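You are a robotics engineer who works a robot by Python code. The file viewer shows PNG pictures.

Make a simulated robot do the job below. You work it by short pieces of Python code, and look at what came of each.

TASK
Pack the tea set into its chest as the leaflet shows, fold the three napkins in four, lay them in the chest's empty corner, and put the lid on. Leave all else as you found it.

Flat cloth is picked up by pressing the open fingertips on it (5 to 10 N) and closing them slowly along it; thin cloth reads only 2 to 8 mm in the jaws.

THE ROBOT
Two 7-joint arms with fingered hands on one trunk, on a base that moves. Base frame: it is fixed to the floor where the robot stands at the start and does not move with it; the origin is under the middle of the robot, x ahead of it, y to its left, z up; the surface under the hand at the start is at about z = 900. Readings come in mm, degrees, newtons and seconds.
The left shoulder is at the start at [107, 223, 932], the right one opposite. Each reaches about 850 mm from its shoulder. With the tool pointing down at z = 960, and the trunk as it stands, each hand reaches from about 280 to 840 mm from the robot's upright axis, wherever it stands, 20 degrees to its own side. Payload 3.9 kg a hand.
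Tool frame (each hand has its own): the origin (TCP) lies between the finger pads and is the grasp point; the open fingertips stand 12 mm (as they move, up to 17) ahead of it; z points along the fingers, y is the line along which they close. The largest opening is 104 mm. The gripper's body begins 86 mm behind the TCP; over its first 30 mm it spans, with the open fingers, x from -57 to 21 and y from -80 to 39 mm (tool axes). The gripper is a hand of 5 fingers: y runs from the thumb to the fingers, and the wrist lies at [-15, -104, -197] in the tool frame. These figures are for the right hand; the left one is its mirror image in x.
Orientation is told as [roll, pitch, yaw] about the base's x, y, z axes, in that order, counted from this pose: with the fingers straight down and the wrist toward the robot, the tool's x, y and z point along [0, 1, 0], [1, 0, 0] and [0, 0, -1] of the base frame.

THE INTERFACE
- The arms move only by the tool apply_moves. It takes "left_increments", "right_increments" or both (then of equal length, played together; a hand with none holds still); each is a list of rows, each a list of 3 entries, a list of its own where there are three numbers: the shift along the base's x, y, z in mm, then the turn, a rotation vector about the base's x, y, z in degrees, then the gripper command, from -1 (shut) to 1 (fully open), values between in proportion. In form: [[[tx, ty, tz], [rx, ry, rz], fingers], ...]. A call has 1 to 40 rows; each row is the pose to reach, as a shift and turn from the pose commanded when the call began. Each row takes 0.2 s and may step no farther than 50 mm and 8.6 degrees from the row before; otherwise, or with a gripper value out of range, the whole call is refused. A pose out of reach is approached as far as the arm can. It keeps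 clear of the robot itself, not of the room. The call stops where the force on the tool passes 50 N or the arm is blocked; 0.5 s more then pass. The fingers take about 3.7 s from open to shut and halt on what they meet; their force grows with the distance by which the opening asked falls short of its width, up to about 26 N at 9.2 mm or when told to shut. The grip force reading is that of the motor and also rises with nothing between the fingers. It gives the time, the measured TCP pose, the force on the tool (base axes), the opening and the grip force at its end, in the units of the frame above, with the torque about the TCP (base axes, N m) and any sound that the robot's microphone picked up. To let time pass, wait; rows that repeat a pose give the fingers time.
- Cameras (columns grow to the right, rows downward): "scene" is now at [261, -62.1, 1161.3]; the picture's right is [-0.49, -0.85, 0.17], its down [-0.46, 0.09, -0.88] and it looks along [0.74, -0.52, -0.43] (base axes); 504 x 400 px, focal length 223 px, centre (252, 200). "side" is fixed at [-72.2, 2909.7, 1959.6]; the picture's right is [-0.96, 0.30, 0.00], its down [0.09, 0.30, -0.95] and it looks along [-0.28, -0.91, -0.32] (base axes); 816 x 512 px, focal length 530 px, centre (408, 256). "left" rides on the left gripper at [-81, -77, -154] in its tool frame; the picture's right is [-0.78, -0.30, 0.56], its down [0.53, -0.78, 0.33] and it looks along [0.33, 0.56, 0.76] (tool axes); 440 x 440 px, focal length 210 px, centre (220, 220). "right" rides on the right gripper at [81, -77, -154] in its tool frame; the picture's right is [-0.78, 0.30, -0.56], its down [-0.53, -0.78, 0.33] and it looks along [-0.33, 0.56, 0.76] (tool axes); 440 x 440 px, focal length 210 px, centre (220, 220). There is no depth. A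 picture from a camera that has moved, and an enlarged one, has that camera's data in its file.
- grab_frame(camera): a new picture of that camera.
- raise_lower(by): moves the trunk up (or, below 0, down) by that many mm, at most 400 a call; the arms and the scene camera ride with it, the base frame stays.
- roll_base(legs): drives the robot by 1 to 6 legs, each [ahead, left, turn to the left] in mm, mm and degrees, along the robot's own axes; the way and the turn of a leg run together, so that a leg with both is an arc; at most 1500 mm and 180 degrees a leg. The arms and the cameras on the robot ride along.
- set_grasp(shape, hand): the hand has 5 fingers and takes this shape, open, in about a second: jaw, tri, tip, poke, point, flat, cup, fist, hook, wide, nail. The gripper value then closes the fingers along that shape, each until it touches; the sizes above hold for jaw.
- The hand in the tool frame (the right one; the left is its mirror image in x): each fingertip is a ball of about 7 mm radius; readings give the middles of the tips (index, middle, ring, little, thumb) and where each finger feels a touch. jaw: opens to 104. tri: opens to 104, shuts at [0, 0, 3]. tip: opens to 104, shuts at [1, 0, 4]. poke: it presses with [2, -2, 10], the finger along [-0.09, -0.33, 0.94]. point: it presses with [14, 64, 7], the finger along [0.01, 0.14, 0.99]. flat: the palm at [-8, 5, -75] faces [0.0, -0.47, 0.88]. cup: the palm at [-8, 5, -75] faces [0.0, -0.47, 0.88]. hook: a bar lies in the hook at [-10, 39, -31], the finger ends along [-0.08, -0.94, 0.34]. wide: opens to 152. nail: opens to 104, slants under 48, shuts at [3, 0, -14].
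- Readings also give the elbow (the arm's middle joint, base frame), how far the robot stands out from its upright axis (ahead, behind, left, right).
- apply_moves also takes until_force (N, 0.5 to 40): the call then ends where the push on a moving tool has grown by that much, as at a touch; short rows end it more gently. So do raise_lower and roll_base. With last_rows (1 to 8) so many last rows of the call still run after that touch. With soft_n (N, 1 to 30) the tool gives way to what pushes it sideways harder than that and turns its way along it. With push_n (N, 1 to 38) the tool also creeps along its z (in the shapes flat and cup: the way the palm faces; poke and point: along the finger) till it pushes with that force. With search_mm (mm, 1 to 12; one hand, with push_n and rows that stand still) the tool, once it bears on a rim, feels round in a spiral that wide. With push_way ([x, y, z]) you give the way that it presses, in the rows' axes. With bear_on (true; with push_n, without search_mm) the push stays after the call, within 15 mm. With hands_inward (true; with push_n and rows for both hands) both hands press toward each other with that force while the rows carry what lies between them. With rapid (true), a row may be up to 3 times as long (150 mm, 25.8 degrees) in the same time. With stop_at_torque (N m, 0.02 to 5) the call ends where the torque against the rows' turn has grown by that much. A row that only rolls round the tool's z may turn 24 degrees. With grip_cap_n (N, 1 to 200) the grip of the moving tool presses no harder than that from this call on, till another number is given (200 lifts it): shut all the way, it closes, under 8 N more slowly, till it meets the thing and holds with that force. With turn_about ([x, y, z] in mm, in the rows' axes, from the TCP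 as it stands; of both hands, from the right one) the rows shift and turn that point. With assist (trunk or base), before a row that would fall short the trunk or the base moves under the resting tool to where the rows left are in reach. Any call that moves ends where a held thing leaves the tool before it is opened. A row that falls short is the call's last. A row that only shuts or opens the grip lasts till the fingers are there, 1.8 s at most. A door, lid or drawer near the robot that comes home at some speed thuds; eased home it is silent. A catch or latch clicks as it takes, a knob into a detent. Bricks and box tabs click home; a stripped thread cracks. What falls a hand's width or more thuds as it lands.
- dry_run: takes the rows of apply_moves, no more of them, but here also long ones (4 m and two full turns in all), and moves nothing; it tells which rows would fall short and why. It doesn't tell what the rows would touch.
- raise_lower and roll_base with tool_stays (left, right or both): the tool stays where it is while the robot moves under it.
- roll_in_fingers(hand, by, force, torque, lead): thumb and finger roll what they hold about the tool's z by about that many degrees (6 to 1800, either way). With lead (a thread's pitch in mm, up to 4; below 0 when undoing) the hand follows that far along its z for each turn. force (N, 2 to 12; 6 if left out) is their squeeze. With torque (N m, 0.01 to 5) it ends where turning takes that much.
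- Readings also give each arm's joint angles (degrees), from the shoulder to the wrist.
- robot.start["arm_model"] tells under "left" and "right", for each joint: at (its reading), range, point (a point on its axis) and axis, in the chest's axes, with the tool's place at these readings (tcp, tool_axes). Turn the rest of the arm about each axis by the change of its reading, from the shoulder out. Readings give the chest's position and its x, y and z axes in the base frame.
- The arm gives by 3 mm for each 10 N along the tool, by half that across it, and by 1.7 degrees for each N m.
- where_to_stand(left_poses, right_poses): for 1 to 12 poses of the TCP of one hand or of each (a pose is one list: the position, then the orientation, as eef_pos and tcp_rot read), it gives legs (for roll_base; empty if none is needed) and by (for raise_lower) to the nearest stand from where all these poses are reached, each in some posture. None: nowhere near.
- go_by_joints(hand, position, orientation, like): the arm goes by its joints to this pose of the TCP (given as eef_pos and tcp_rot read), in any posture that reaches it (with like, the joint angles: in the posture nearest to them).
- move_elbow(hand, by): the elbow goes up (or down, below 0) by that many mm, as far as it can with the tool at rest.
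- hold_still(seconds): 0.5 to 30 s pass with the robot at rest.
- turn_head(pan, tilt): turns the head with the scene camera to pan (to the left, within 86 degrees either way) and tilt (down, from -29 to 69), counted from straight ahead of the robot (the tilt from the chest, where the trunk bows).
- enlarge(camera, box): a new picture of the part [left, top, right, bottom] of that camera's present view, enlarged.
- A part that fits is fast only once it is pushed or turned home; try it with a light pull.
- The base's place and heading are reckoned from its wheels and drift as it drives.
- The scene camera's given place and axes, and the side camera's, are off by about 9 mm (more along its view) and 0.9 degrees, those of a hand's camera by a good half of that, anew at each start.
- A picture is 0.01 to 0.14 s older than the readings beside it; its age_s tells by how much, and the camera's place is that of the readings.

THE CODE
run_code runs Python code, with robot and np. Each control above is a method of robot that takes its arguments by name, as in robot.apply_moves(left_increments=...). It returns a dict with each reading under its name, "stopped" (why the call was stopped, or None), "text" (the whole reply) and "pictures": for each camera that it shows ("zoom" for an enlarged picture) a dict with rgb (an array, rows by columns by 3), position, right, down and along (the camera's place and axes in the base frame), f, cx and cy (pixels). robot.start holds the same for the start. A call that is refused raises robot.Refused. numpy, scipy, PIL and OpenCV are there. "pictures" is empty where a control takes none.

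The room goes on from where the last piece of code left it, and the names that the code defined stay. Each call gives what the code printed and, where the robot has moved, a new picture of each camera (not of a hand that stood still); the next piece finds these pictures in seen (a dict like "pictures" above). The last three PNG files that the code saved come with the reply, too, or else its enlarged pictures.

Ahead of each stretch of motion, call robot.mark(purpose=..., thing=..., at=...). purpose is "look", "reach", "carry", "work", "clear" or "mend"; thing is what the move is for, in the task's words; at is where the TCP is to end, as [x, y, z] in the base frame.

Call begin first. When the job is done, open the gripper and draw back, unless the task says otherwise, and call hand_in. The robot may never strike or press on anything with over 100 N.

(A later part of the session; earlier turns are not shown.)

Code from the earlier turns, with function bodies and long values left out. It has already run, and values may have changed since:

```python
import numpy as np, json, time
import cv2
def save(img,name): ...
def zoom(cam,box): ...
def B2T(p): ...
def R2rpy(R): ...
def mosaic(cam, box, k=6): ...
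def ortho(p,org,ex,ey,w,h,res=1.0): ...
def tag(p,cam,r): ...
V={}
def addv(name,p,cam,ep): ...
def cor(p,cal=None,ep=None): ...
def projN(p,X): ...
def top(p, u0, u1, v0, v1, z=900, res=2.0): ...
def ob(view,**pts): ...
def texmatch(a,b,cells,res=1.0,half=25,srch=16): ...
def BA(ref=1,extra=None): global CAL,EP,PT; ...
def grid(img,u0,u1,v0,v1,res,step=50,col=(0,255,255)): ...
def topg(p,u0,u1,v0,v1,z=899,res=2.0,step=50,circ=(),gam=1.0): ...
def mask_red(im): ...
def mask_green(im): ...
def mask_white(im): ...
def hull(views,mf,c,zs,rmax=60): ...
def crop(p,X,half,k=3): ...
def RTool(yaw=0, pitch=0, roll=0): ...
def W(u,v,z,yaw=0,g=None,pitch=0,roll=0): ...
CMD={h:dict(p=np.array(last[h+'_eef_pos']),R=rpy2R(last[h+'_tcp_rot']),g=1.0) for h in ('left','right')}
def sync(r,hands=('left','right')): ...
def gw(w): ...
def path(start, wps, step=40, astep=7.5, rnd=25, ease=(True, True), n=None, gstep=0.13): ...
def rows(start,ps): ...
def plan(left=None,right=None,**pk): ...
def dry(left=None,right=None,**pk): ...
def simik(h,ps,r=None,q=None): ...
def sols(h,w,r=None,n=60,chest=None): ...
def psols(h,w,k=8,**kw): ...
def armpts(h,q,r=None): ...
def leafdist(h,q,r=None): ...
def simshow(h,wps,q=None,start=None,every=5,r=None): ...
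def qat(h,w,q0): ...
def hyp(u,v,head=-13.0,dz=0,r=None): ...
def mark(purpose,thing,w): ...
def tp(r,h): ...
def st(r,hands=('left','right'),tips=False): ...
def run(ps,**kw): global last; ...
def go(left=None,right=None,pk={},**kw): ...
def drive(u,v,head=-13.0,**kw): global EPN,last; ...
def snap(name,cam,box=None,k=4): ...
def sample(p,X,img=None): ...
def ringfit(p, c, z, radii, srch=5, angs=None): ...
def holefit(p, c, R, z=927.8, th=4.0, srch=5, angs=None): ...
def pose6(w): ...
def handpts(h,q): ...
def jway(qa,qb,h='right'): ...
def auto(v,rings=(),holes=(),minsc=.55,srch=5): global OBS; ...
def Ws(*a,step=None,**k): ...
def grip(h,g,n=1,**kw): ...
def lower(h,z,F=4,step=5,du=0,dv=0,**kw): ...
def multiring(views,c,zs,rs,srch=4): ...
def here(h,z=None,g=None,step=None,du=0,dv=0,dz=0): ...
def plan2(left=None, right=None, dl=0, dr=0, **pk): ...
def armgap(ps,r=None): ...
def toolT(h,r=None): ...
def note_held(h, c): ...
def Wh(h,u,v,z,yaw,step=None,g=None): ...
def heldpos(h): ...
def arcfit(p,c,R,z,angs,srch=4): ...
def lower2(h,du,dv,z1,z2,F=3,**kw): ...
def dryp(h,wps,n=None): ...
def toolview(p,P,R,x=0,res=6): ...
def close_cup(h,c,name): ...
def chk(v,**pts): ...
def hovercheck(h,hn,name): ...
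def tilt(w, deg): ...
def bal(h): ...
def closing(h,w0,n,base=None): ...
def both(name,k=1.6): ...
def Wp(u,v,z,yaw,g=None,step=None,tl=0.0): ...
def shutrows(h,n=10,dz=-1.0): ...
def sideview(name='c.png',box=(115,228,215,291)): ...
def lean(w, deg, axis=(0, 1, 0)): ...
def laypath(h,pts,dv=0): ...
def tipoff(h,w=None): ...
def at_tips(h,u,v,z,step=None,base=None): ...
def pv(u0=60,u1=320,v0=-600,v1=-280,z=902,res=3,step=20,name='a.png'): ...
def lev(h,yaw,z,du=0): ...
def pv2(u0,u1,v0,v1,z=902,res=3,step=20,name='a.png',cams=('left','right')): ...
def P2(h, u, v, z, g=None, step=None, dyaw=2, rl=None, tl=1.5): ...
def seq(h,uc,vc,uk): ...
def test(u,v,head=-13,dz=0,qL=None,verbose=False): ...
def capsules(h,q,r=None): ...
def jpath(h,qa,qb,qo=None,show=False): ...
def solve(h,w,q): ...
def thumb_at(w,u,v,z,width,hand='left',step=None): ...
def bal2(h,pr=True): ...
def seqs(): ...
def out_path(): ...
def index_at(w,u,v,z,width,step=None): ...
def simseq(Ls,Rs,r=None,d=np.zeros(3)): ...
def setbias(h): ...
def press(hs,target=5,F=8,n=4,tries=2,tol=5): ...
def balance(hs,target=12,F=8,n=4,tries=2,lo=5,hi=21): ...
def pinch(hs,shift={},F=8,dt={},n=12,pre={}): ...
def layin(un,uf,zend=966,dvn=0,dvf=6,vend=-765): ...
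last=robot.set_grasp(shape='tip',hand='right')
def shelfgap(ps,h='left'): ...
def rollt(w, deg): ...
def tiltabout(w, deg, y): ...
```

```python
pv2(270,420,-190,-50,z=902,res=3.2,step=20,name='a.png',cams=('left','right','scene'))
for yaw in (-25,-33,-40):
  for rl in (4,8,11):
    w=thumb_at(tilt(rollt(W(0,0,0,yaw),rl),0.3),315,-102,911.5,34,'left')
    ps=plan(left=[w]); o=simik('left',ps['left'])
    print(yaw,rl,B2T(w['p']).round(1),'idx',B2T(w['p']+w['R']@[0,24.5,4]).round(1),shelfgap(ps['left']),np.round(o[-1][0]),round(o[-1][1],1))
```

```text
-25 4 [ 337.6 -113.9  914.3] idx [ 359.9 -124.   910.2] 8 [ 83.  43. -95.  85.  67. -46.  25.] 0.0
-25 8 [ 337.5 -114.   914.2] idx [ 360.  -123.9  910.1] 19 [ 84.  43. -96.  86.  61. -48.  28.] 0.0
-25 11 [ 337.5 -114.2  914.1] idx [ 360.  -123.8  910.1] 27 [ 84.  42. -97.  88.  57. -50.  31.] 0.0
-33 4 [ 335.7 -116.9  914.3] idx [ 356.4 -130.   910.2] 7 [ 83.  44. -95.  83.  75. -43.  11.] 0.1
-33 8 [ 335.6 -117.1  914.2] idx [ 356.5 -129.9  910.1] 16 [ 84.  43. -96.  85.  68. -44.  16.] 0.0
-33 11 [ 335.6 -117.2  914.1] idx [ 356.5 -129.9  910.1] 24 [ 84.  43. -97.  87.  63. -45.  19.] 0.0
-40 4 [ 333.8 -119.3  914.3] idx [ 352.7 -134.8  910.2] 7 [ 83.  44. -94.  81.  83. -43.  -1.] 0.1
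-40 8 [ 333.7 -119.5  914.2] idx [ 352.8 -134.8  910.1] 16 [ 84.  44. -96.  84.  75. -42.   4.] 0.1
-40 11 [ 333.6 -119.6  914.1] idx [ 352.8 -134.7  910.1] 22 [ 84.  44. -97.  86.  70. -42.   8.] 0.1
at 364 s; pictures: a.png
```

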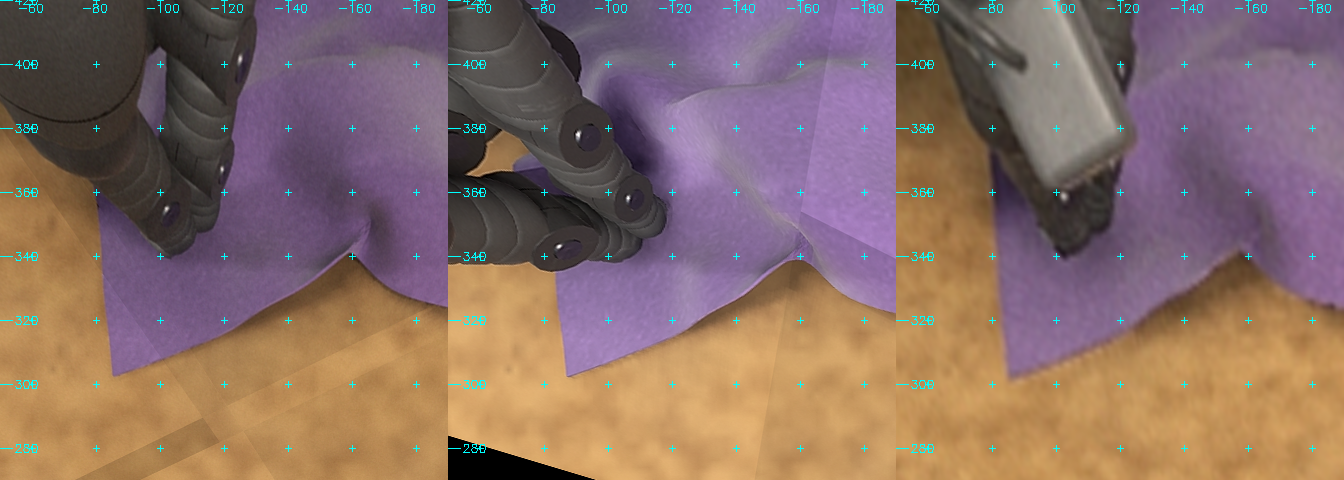

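```python
wl=thumb_at(tilt(rollt(W(0,0,0,-26),11),0.4),318,-95.5,916.6,37,'left',step=8)
m1=here('left',dz=11,step=6,g=gw(8))
m2=dict(wl,p=wl['p']+[0,0,7],g=gw(37),step=8)
ps=plan([m1,m2,wl]); print(len(ps['left']),shelfgap(ps['left']))
mark('mend','purple napkin',wl); run(ps); st(last,tips=True); setbias('left')
pv2(270,420,-190,-50,z=902,res=3.2,step=20,name='a.png',cams=('left','right'))
```

```text
9 20
!! ended off the aim None {'left': array([-1.5,  3.5, -5.5])}
t 366.2 stopped None
  left T [ 340.1 -105.2  913.7] [ 11.2   1.2 -25.9] F [-0.1  0.3  0.1] Tq [-0.04, 0.01, -0.01] w 33.1 g 0.0 elb [  15.  111. 1172.] J [ 84.  43. -96.  85.  60. -49.  26.]
    tips [[0.3, 24.2, 3.8], [9.3, -2.5, -47.1], [24.5, -7.0, -56.2], [35.4, -8.2, -62.5], [0.6, -26.8, 3.4]]
  right T [ 360.5 -290.7  910.2] [ 5.8  1.3 34.9] F [ 0.3 -0.8  7.5] Tq [-0.05, 0.01, -0.01] w 13.1 g 7.3 elb [  76. -575. 1116.] J [ 74.   9. -77.  56.  69. -54.  13.]
    tips [[1.9, 6.3, 2.3], [-8.3, -2.4, -59.0], [-24.8, -4.8, -64.7], [-37.3, -5.8, -69.7], [1.0, -7.7, 1.6]]
   left joints allow a turn about the tool's z of : [80.0, -140.0]
at 366 s; pictures: scene, left, side, a.png
```

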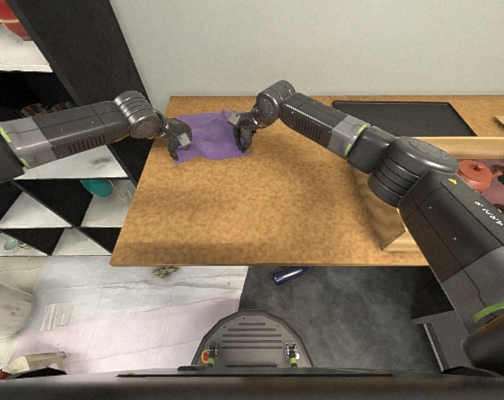

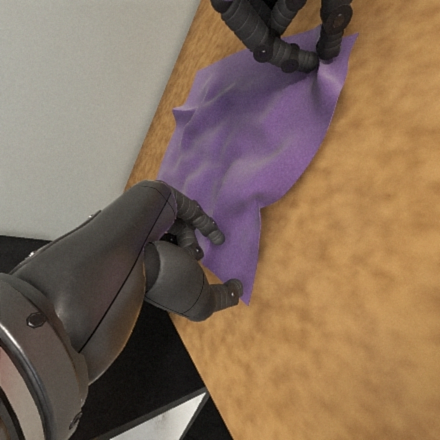

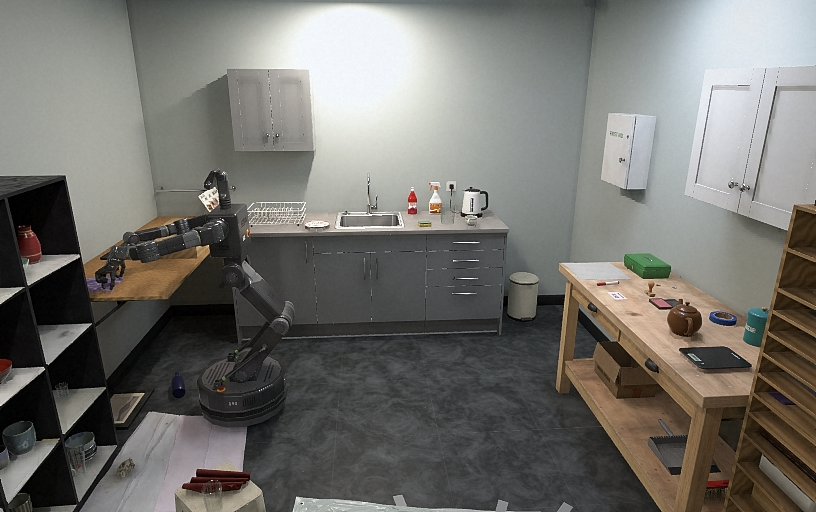

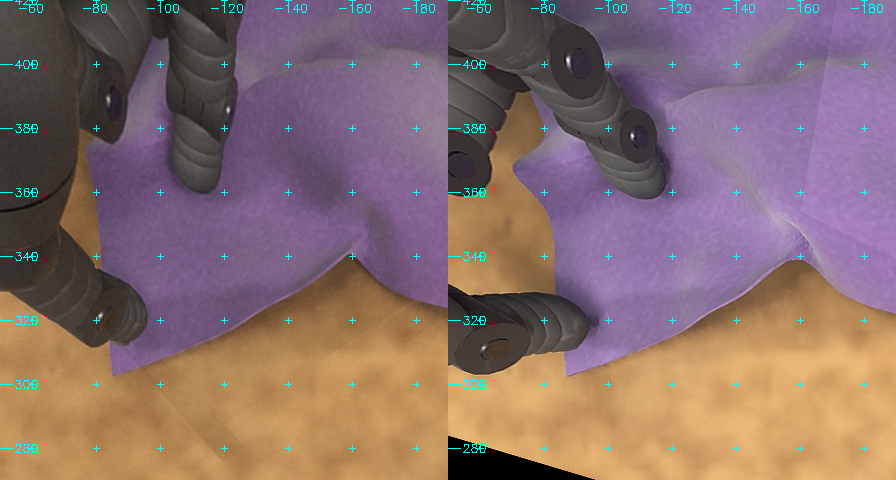

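```python
w=tilt(here('left',dv=-3,g=CMD['left']['g']),-0.6)
run({'left':[w]*5},push_n=8); st(last,['left'],tips=True); bal2('left')
```

```text
t 367.8 stopped None
  left T [ 341.9 -107.7  912.2] [ 11.1   0.  -26. ] F [-1.3  0.9  7.6] Tq [-0.12, -0.08, -0.03] w 37.2 g 0.0 elb [  14.  111. 1169.] J [ 83.  43. -96.  86.  59. -48.  27.]
    tips [[0.3, 24.2, 3.8], [9.3, -2.5, -47.1], [24.5, -7.0, -56.2], [35.4, -8.2, -62.5], [0.6, -26.8, 3.4]]
   left_mean force : [-0.54, 1.53, 7.19]
   left_touch : [[-3.5, 26.4, 11.8], None, None, None, [-3.4, -29.8, 12.2]]
   right_mean force : [0.89, -0.64, 6.93]
   left joints allow a turn about the tool's z of : [90.0, -140.0]
left push 7.4 cop y 19 x -3 Fy -1.4
at 368 s; pictures: scene, left, side
```

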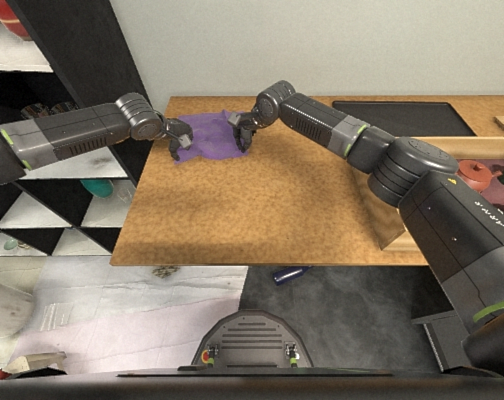

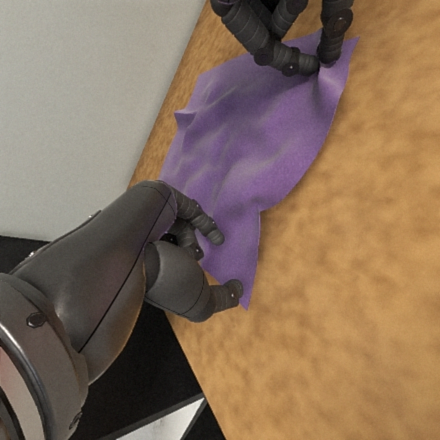

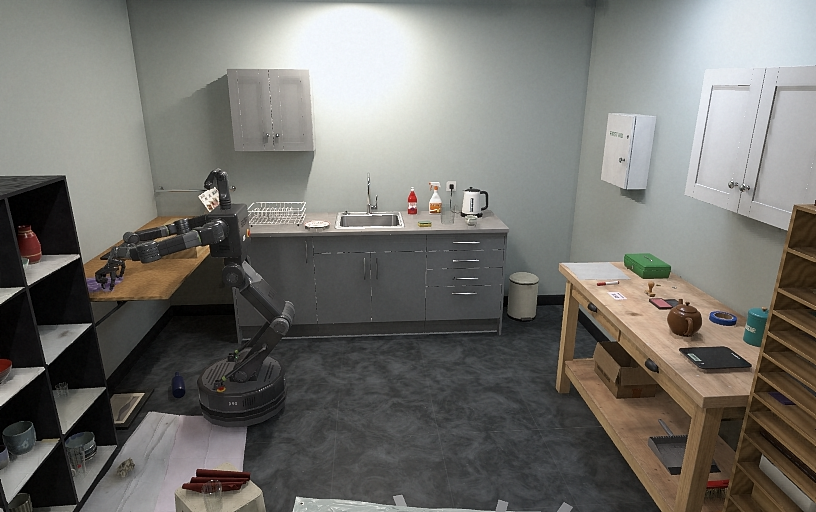

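```python
mark('work','purple napkin',CMD['left'])
pinch(['left'],shift={'left':6},dt={'left':0.7},pre={'left':-0.3},F=8)
both('b.png')
```

```text
t 371.1 stopped None
  left T [ 338.2 -106.5  912.4] [ 11.1   0.1 -26.1] F [ 2.8 -2.   7.2] Tq [-0.12, -0.07, -0.02] w 0.0 g 6.8 elb [  12.  115. 1169.] J [ 83.  43. -96.  87.  59. -48.  27.]
    tips [[-1.2, 5.5, 5.2], [9.4, -3.2, -54.0], [25.6, -6.7, -62.0], [35.6, -7.8, -68.4], [-0.7, -4.3, 2.4]]
   left joints allow a turn about the tool's z of : [90.0, -140.0]
at 371 s; pictures: scene, left, side, b.png
```

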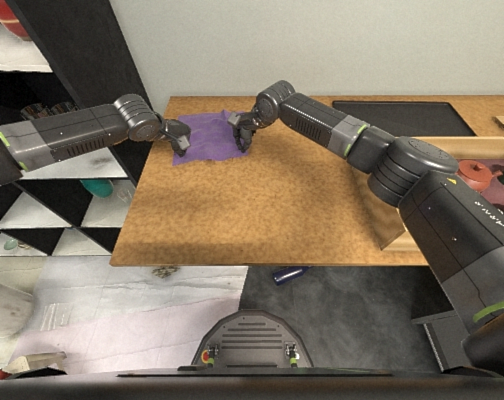

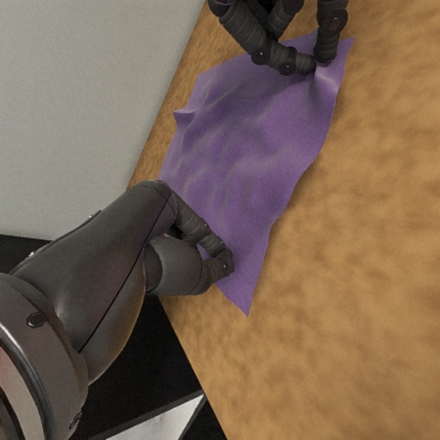

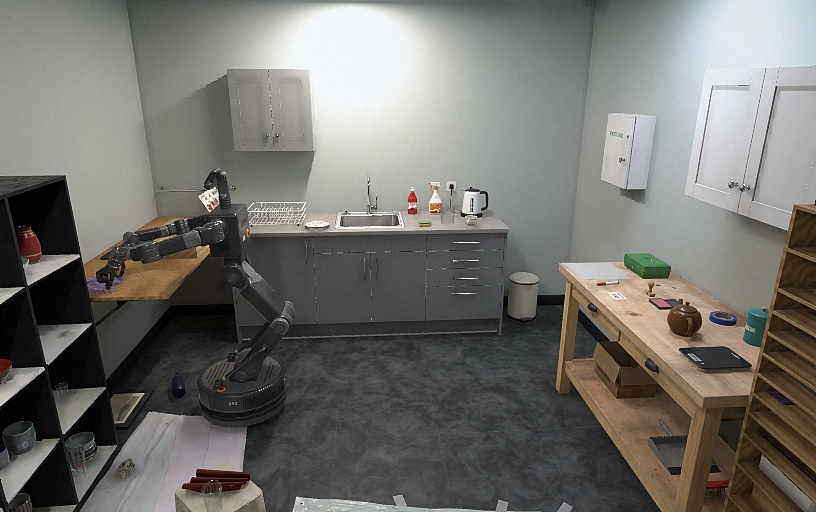

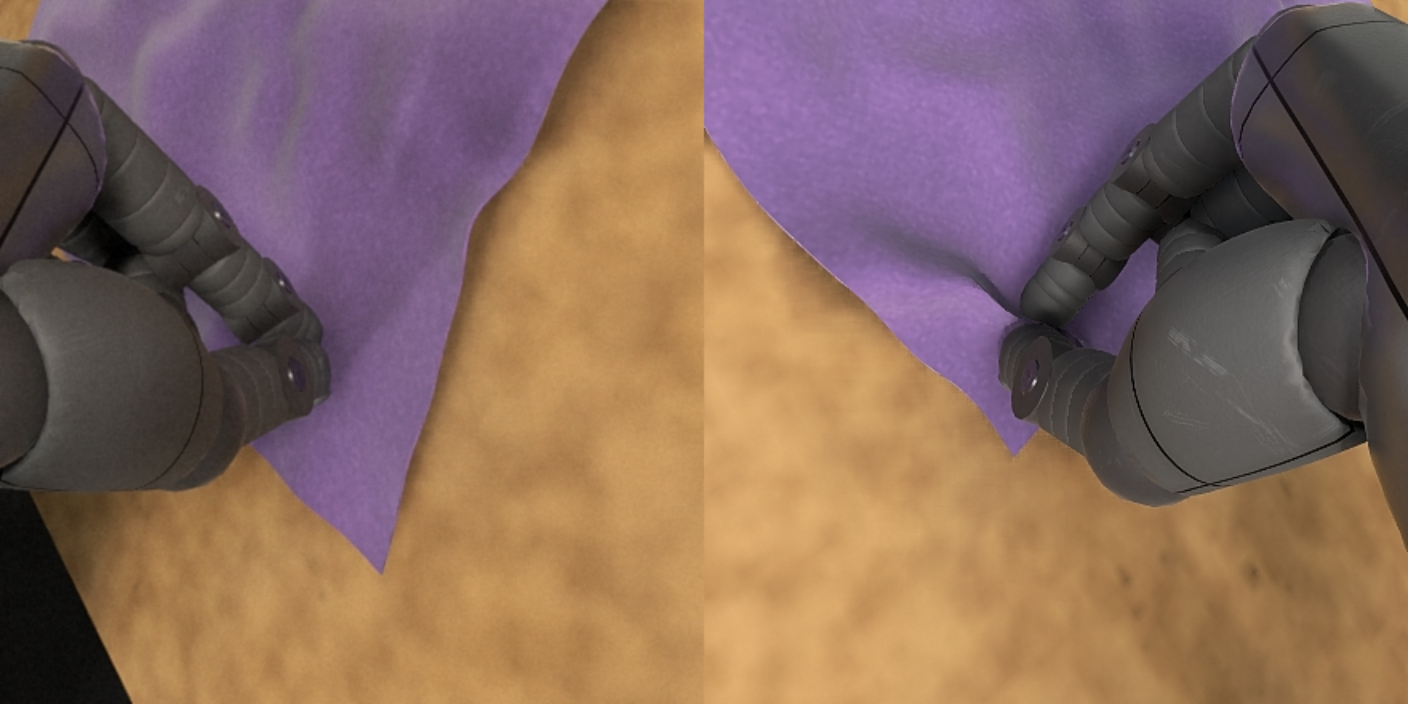

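```python
pv2(260,410,-190,-50,z=902,res=3.2,step=20,name='a.png',cams=('left','right','scene'))
save(topg(V['ps'],250,640,-400,0,z=901,res=2.2),'b.png')
```

```text
at 371 s; pictures: a.png, b.png
```

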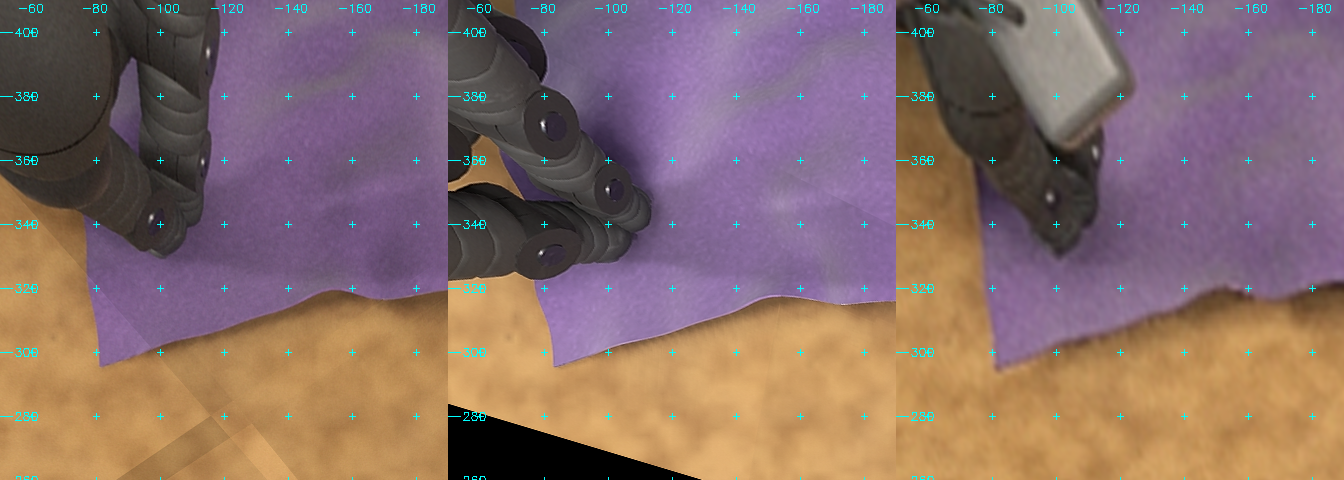

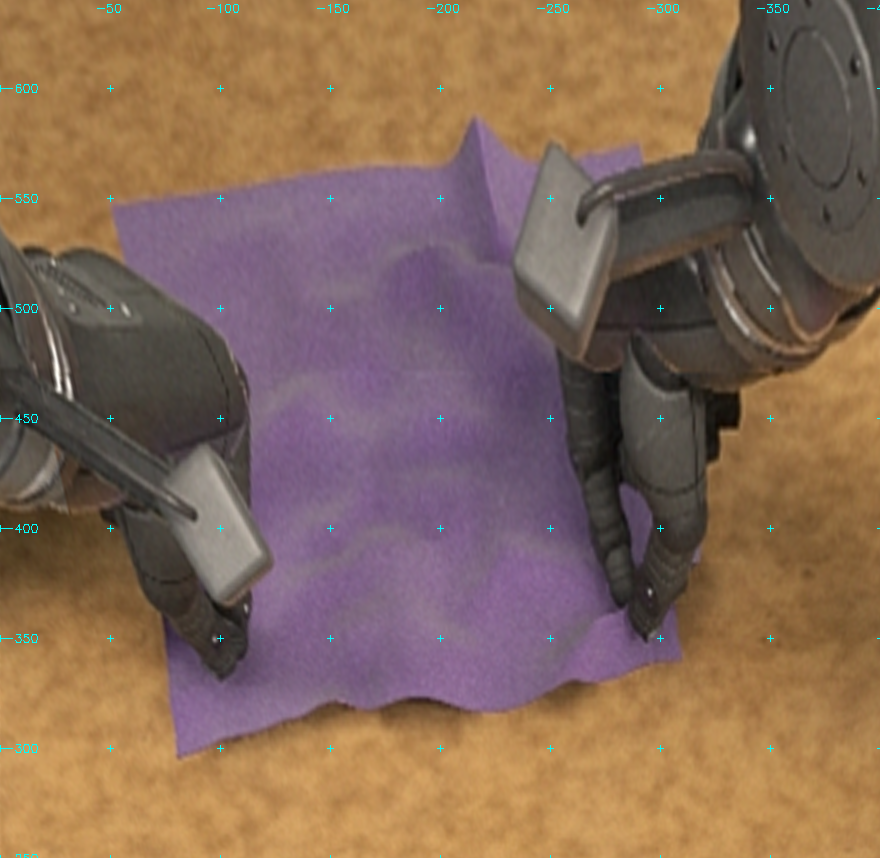

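```python
wl=thumb_at(tilt(rollt(W(0,0,0,-26),11),-1.3),313,-96.5,916.4,37,'left',step=8)
m1=here('left',dz=11,step=6,g=gw(8))
m2=dict(wl,p=wl['p']+[0,0,7],g=gw(37),step=8)
ps=plan([m1,m2,wl]); print(len(ps['left']),shelfgap(ps['left']))
mark('mend','purple napkin',wl); run(ps); st(last,['left'],tips=True); setbias('left')
run({'left':[dict(CMD['left'])]*4},push_n=8); st(last,['left'],tips=True); bal2('left')
pv2(260,410,-190,-50,z=902,res=3.2,step=20,name='a.png',cams=('left','right'))
```

```text
9 18
!! ended off the aim None {'left': array([-2.6,  1.9, -6.1])}
t 373.4 stopped None
  left T [ 333.8 -107.9  913.7] [ 10.7  -0.5 -26. ] F [-0.1  0.3  0.1] Tq [-0.04, 0.01, -0.02] w 33.9 g 0.1 elb [   9.  118. 1168.] J [ 83.  44. -96.  88.  58. -48.  28.]
    tips [[0.5, 25.2, 3.9], [8.2, -3.0, -47.4], [25.0, -7.8, -54.8], [36.1, -8.2, -62.1], [0.2, -25.7, 3.6]]
   left joints allow a turn about the tool's z of : [90.0, -150.0]
t 374.7 stopped None
  left T [ 334.2 -108.4  912.2] [ 10.7  -0.4 -26. ] F [-0.8 -0.1  8.1] Tq [0.12, 0.21, 0.01] w 39.1 g 0.0 elb [  10.  117. 1167.] J [ 83.  44. -95.  88.  58. -48.  28.]
    tips [[-0.5, 25.6, 4.3], [8.2, -3.0, -47.4], [25.0, -7.8, -54.8], [36.1, -8.2, -62.1], [0.9, -25.9, 3.4]]
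   left_mean force : [-0.75, 0.21, 6.26]
   left_touch : [None, None, None, None, [-2.8, -30.4, 11.8]]
   right_mean force : [0.79, -0.52, 7.04]
   left joints allow a turn about the tool's z of : [90.0, -150.0]
left push 8.0 cop y -32 x -1 Fy -0.4
at 375 s; pictures: scene, left, side, a.png
```

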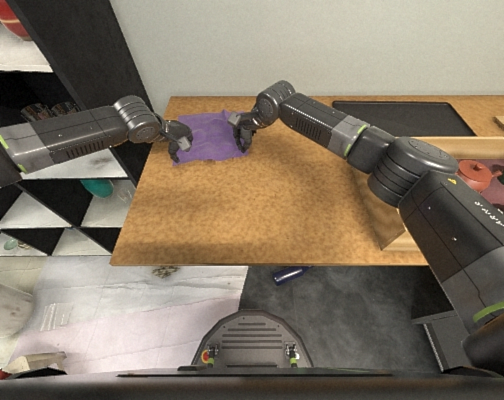

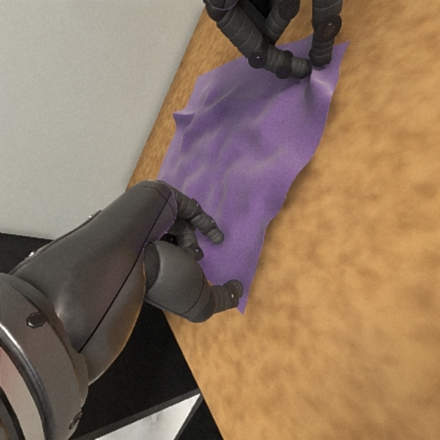

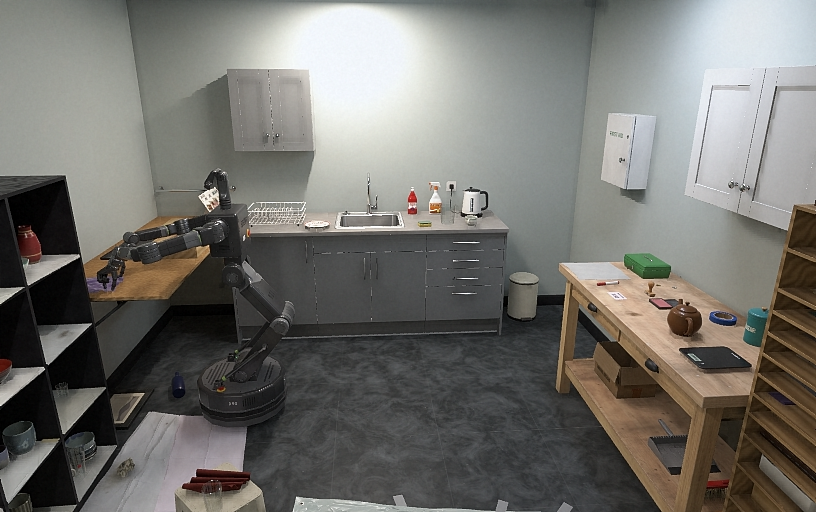

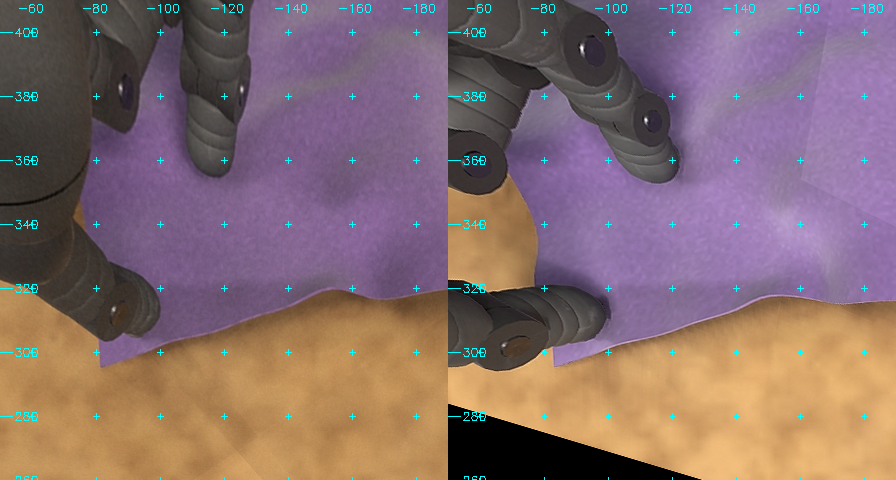

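```python
def pinch_to(h,width,shift=0,F=8,dt=0.3,n=6,pre=0):
    b=tilt(dict(CMD[h]),pre); y=b['R'][:,1].copy(); y[2]=0; y/=np.linalg.norm(y)
    ps=([b]*2 if pre else [])+[dict(tilt(b,dt*(i+1)/n),p=b['p']-y*shift*(i+1)/n+[0,0,-0.6*(i+1)/n],g=(gw(width) if width>0 else -1.0)) for i in range(n)]
    run({h:ps},push_n=F,grip_cap_n=7); st(last,[h],tips=True); bal2(h)
mark('work','purple napkin',CMD['left'])
pinch_to('left',19,shift=3,dt=0.25,n=6,pre=0.45)
both('b.png')
```

```text
!! ended off the aim stopped in row 5 (left hand): the held thing left the tool; the commanded pose is now the measured one {'left': array([ 2.6,  0. , -0.6])}
t 376.2 stopped stopped in row 5 (left hand): the held thing left the tool; the commanded pose is now the measured one
  left T [ 334.2 -107.1  911. ] [ 10.6   0.3 -25.9] F [-0.3  0.1 -0.2] Tq [-0.03, -0.05, 0.0] w 22.2 g 6.5 elb [  10.  117. 1168.] J [ 83.  44. -95.  88.  58. -48.  28.]
    tips [[-1.4, 10.9, 1.0], [8.0, -2.4, -58.0], [25.1, -5.7, -64.0], [38.3, -6.2, -70.5], [-1.4, -10.2, 0.8]]
   left joints allow a turn about the tool's z of : [90.0, -150.0]
   stopped in row 5 (left hand) : the held thing left the tool; the commanded pose is now the measured one
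left push -0.2 cop y -153 x -198 Fy -0.2
at 376 s; pictures: scene, left, side, b.png
```

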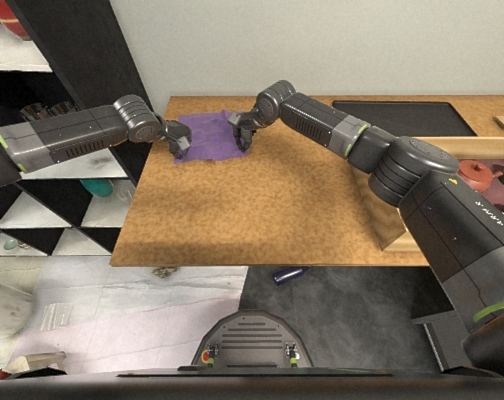

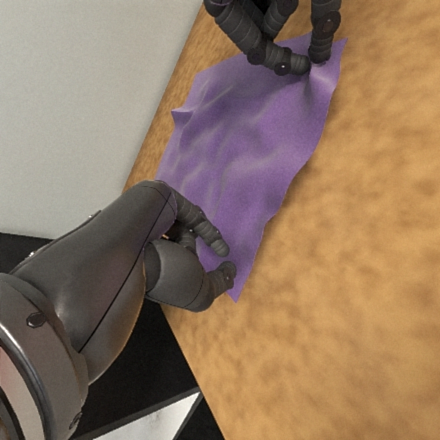

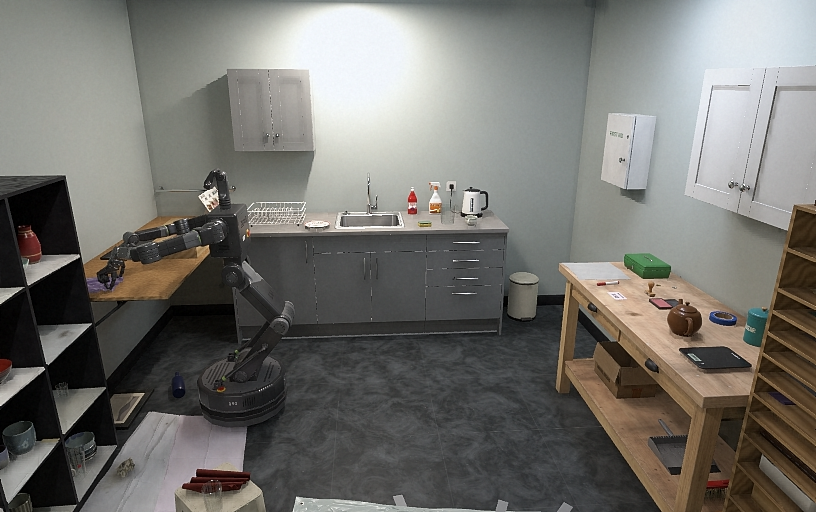

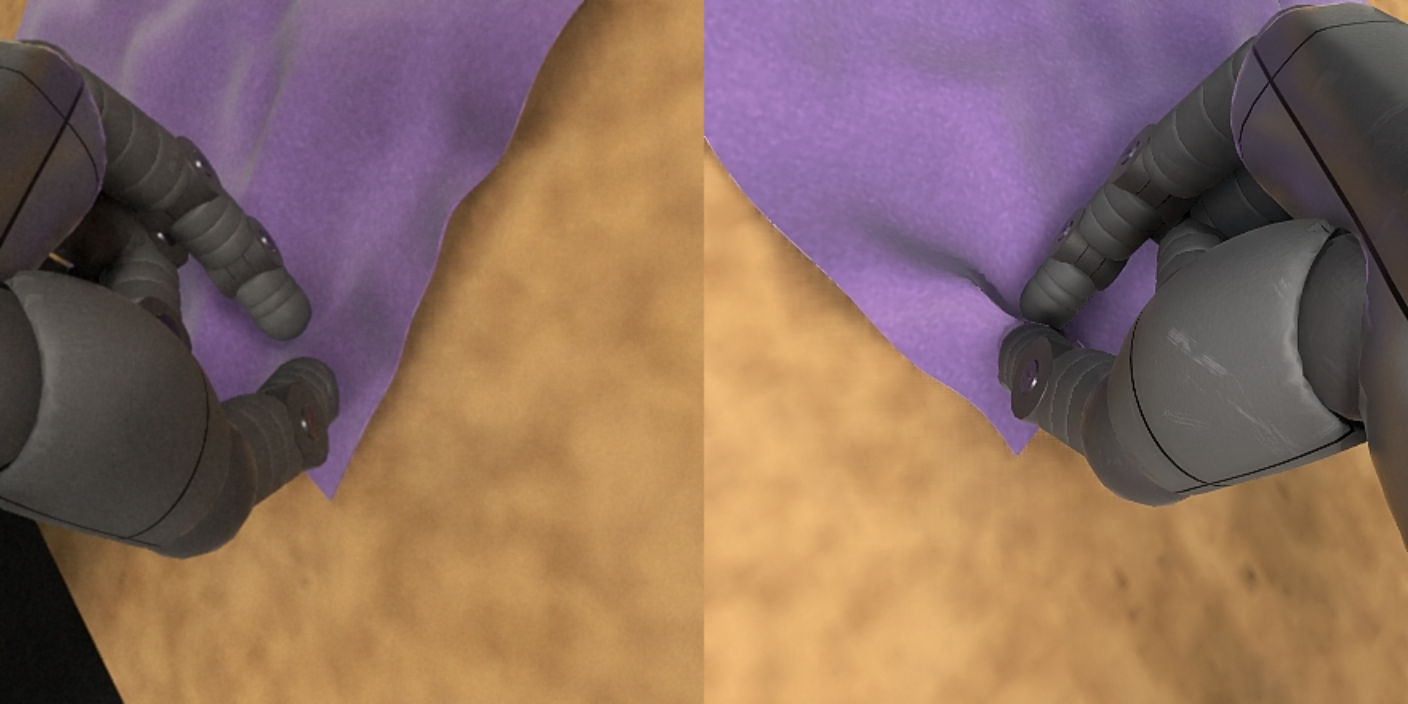

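```python
z=zoom('right',[50,50,190,160]); z2=zoom('left',[190,220,280,310])
save(np.hstack([cv2.resize(z['rgb'],(800,800)),cv2.resize(z2['rgb'],(800,800))]),'a.png'); print(CMD['left']['g'],gw(19))
pv2(260,410,-190,-50,z=902,res=3.2,step=20,name='b.png',cams=('left','right'))
```

```text
-0.6346153846153846 -0.6346153846153846
at 376 s; pictures: a.png, b.png
```

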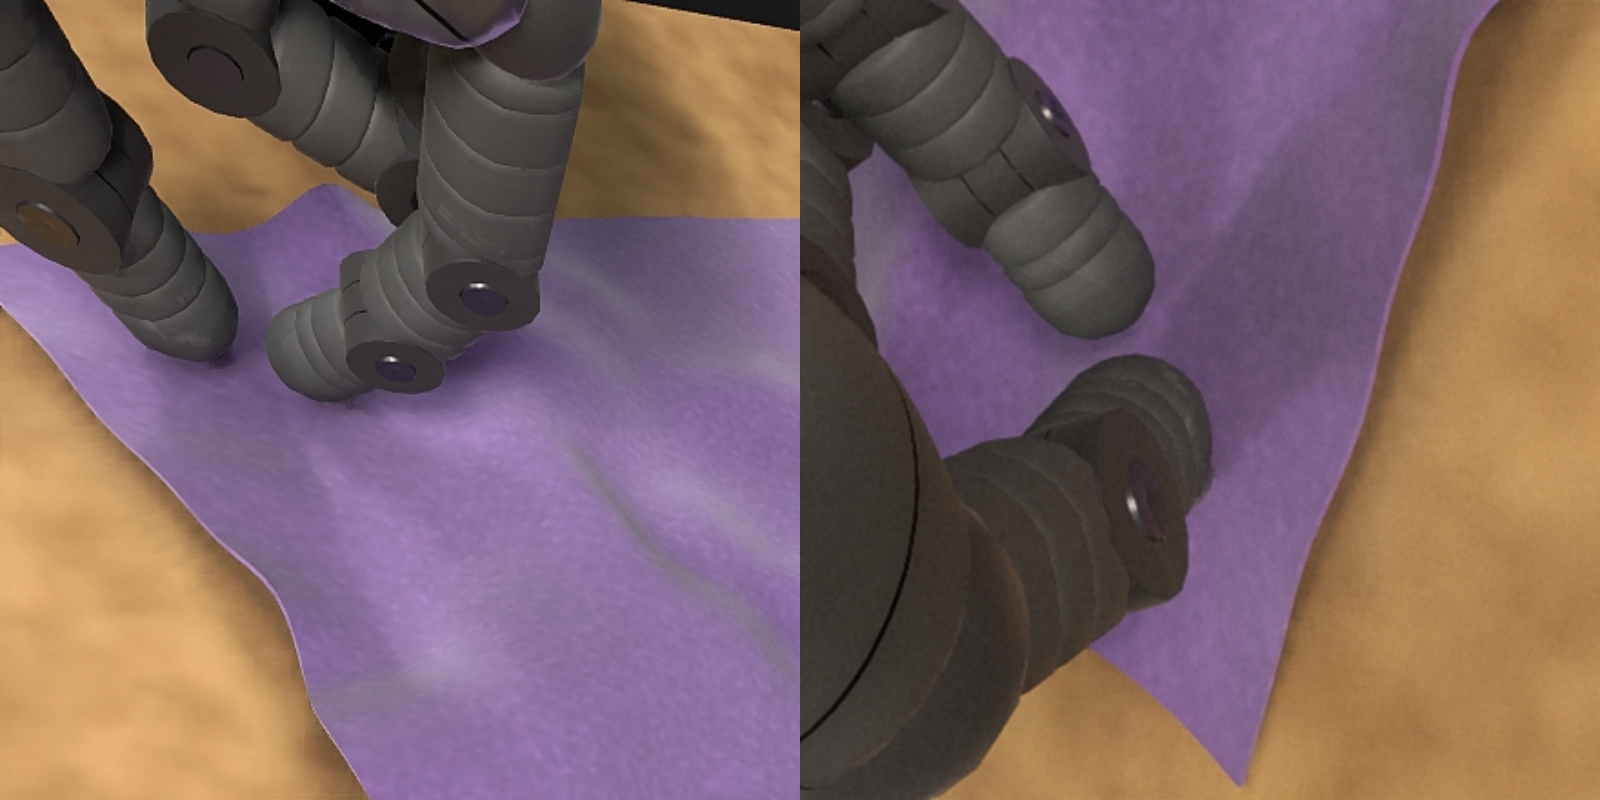

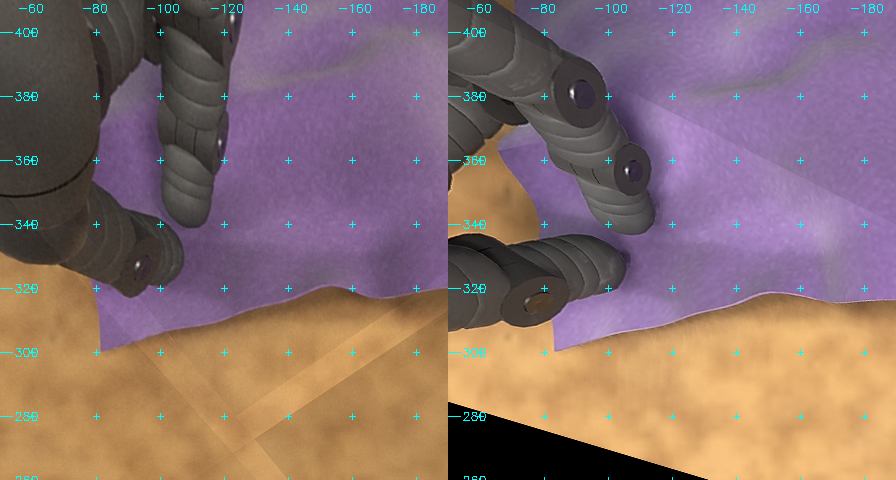

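```python
wl=thumb_at(tilt(rollt(W(0,0,0,-26),10.5),0.1),315.5,-94,911.2,38,'left',step=5)
m2=dict(wl,p=wl['p']+[0,0,4],g=gw(36),step=5)
ps=plan([here('left',dz=4,step=4),m2,wl]); print(len(ps['left']),shelfgap(ps['left']))
mark('mend','purple napkin',wl); run(ps); st(last,['left'],tips=True); setbias('left')
run({'left':[dict(CMD['left'])]*4},push_n=9); st(last,['left'],tips=True); bal2('left')
pv2(260,410,-190,-50,z=902,res=3.2,step=20,name='a.png',cams=('left','right'))
```

```text
6 17
t 378.0 stopped None
  left T [ 338.9 -107.8  914.8] [ 10.6   0.2 -25.9] F [-0.   0.2  0. ] Tq [-0.03, 0.01, -0.01] w 36.9 g 0.0 elb [  12.  115. 1169.] J [ 83.  43. -95.  87.  59. -48.  27.]
    tips [[0.2, 26.4, 3.9], [9.1, -3.3, -47.1], [25.2, -6.5, -56.1], [35.6, -7.5, -61.5], [0.0, -27.5, 3.0]]
   left joints allow a turn about the tool's z of : [90.0, -140.0]
t 379.3 stopped None
  left T [ 340.4 -108.   912.5] [ 10.4   0.  -26. ] F [-1.9 -0.4 11.5] Tq [0.05, 0.15, 0.02] w 37.1 g 0.0 elb [  13.  113. 1167.] J [ 83.  43. -95.  86.  59. -48.  26.]
    tips [[0.2, 26.4, 3.9], [9.1, -3.3, -47.1], [25.2, -6.5, -56.1], [35.6, -7.5, -61.5], [0.0, -27.5, 3.0]]
   left_mean force : [-1.44, -0.07, 7.51]
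   left_touch : [[-3.1, 28.1, 12.9], None, None, None, [-3.3, -31.1, 11.8]]
   right_mean force : [0.02, 0.18, 0.82]
   left joints allow a turn about the tool's z of : [90.0, -140.0]
left push 11.6 cop y -13 x -3 Fy -1.4
at 379 s; pictures: scene, left, side, a.png
```

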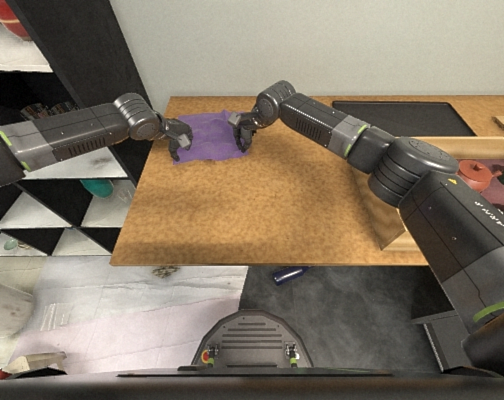

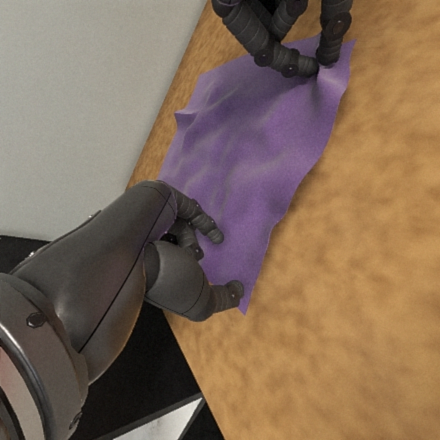

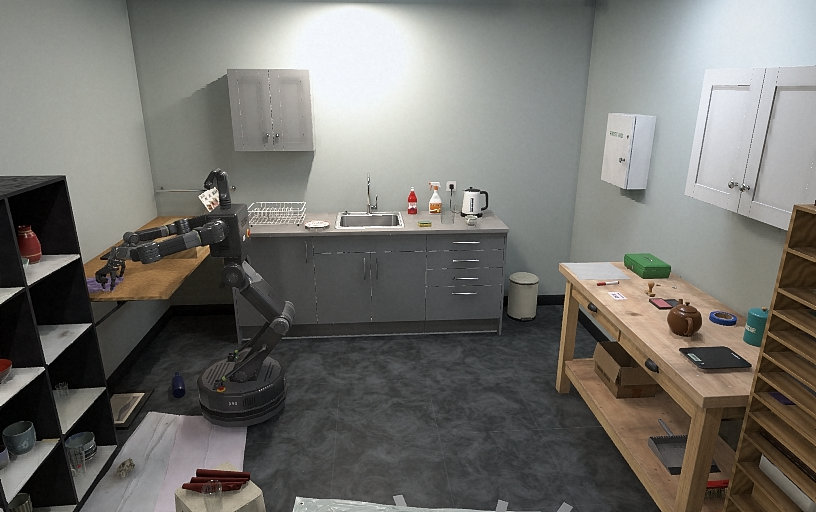

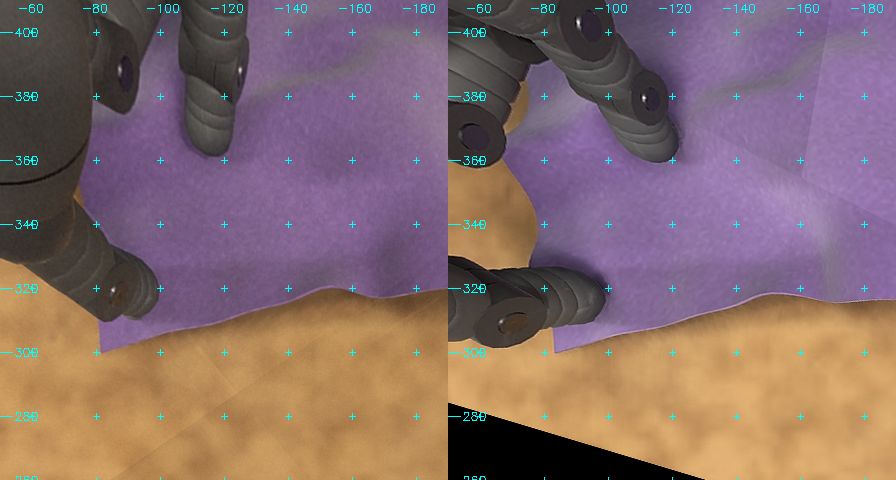

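```python
mark('work','purple napkin',CMD['left'])
pinch(['left'],shift={'left':5},dt={'left':0.6},pre={'left':0.15},F=10)
st(last,['right'],tips=True); both('b.png')
```

```text
t 384.5 stopped None
  left T [ 338.6 -107.3  912.5] [ 10.5  -0.2 -26.2] F [ 4.3 -2.4 11.2] Tq [-0.09, -0.02, -0.01] w 0.0 g 6.6 elb [  10.  115. 1166.] J [ 82.  44. -95.  87.  59. -48.  26.]
    tips [[-1.1, 7.1, 5.4], [8.4, -2.5, -58.6], [24.6, -4.2, -65.3], [36.7, -4.8, -70.4], [0.1, -6.6, 3.4]]
   left_touch : [[-3.6, 12.2, 11.5], None, None, None, [-2.6, -10.8, 11.5]]
   left joints allow a turn about the tool's z of : [90.0, -140.0]
t 384.5 stopped None
  right T [ 360.8 -291.2  910.5] [ 5.8  1.2 34.8] F [-0.5  0.2  0.9] Tq [-0.03, -0.02, -0.02] w 13.0 g 7.2 elb [  76. -576. 1116.] J [ 74.   9. -77.  57.  68. -53.  14.]
    tips [[1.9, 6.3, 2.3], [-8.3, -2.4, -59.0], [-24.8, -4.8, -64.7], [-37.3, -5.8, -69.7], [1.0, -7.7, 1.6]]
   left_touch : [[-3.6, 12.2, 11.5], None, None, None, [-2.6, -10.8, 11.5]]
   left joints allow a turn about the tool's z of : [90.0, -140.0]
at 385 s; pictures: scene, left, side, b.png
```

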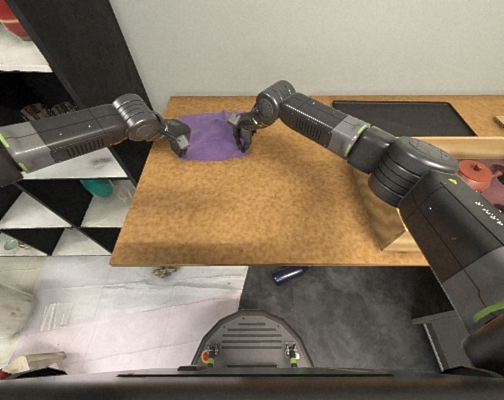

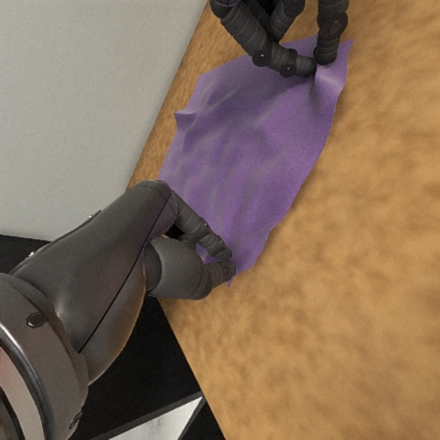

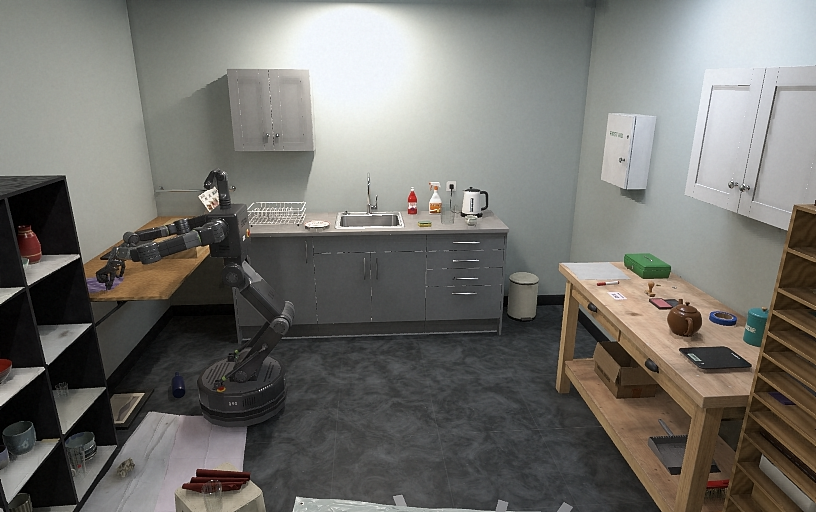

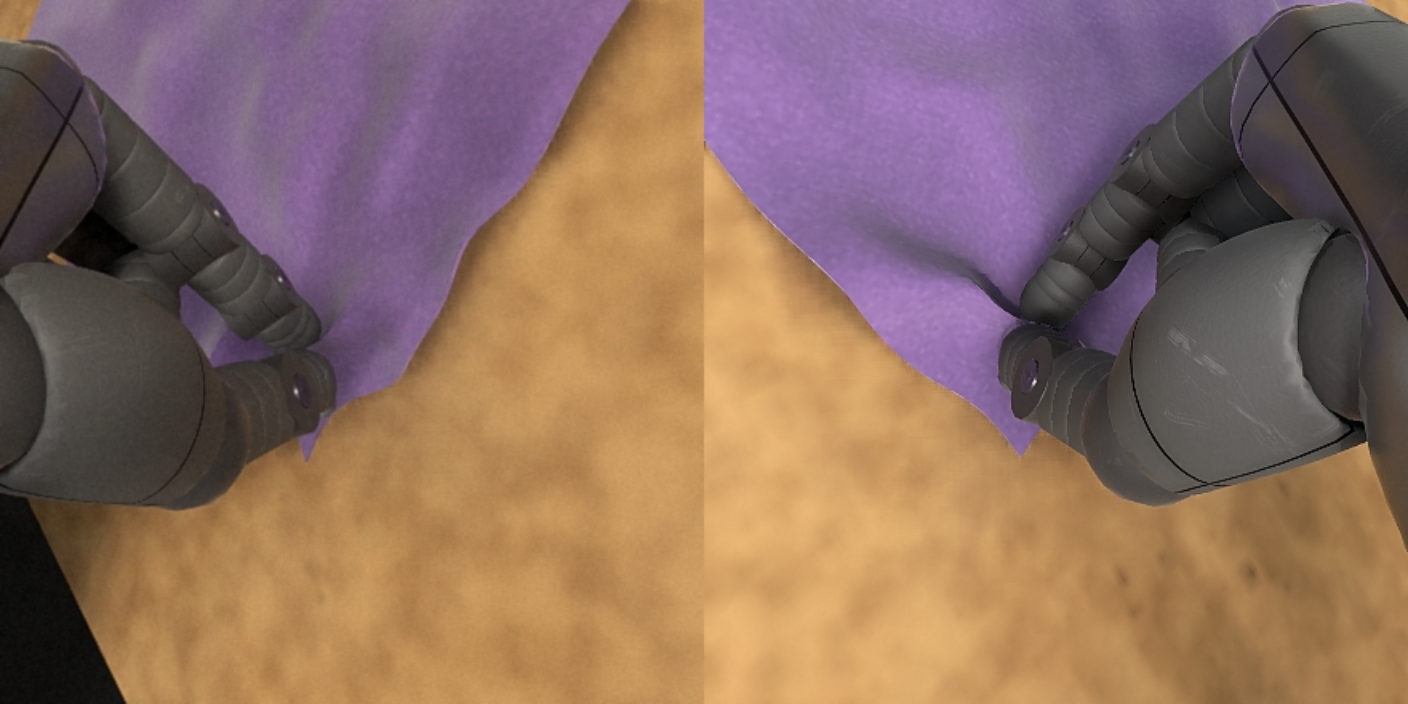

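```python
L=[here('left',dz=14,step=7),here('left',z=975,dv=-22,du=0,step=14)]
R=[here('right',dz=10,step=7),here('right',z=971,dv=-30,du=-8,step=14)]
ps=plan(L,R); print(len(ps['left']),shelfgap(ps['left']))
mark('carry','purple napkin',L[-1]); run(ps,grip_cap_n=14); st(last,tips=True); both('b.png')
```

```text
7 17
!! ended off the aim None {'left': array([-3.9,  3.2, -7.5]), 'right': array([ 0.7,  0.3, -0.9])}
t 386.7 stopped None
  left T [ 334.7 -126.   967.5] [ 10.5   0.6 -26.1] F [0.1 0.2 0. ] Tq [-0.04, 0.01, -0.02] w 0.0 g 6.2 elb [  16.  112. 1188.] J [ 87.  43. -92.  90.  62. -56.  26.]
    tips [[-1.1, 7.1, 5.4], [8.4, -2.5, -58.6], [24.6, -4.2, -65.3], [36.7, -4.8, -70.4], [0.1, -6.6, 3.4]]
  right T [ 353.1 -320.5  970.1] [ 5.8  1.2 34.8] F [-0.3  0.  -0.1] Tq [-0.01, -0.04, -0.01] w 6.9 g 14.1 elb [  77. -611. 1140.] J [ 78.  16. -74.  66.  70. -60.  16.]
    tips [[0.6, 6.6, 3.4], [-8.3, -2.4, -59.0], [-24.8, -4.8, -64.7], [-37.3, -5.8, -69.7], [0.7, -7.9, 1.5]]
   left joints allow a turn about the tool's z of : [90.0, -150.0]
   right joints allow a turn about the tool's z of : [100.0, -50.0]
at 387 s; pictures: scene, right, left, side, b.png
```

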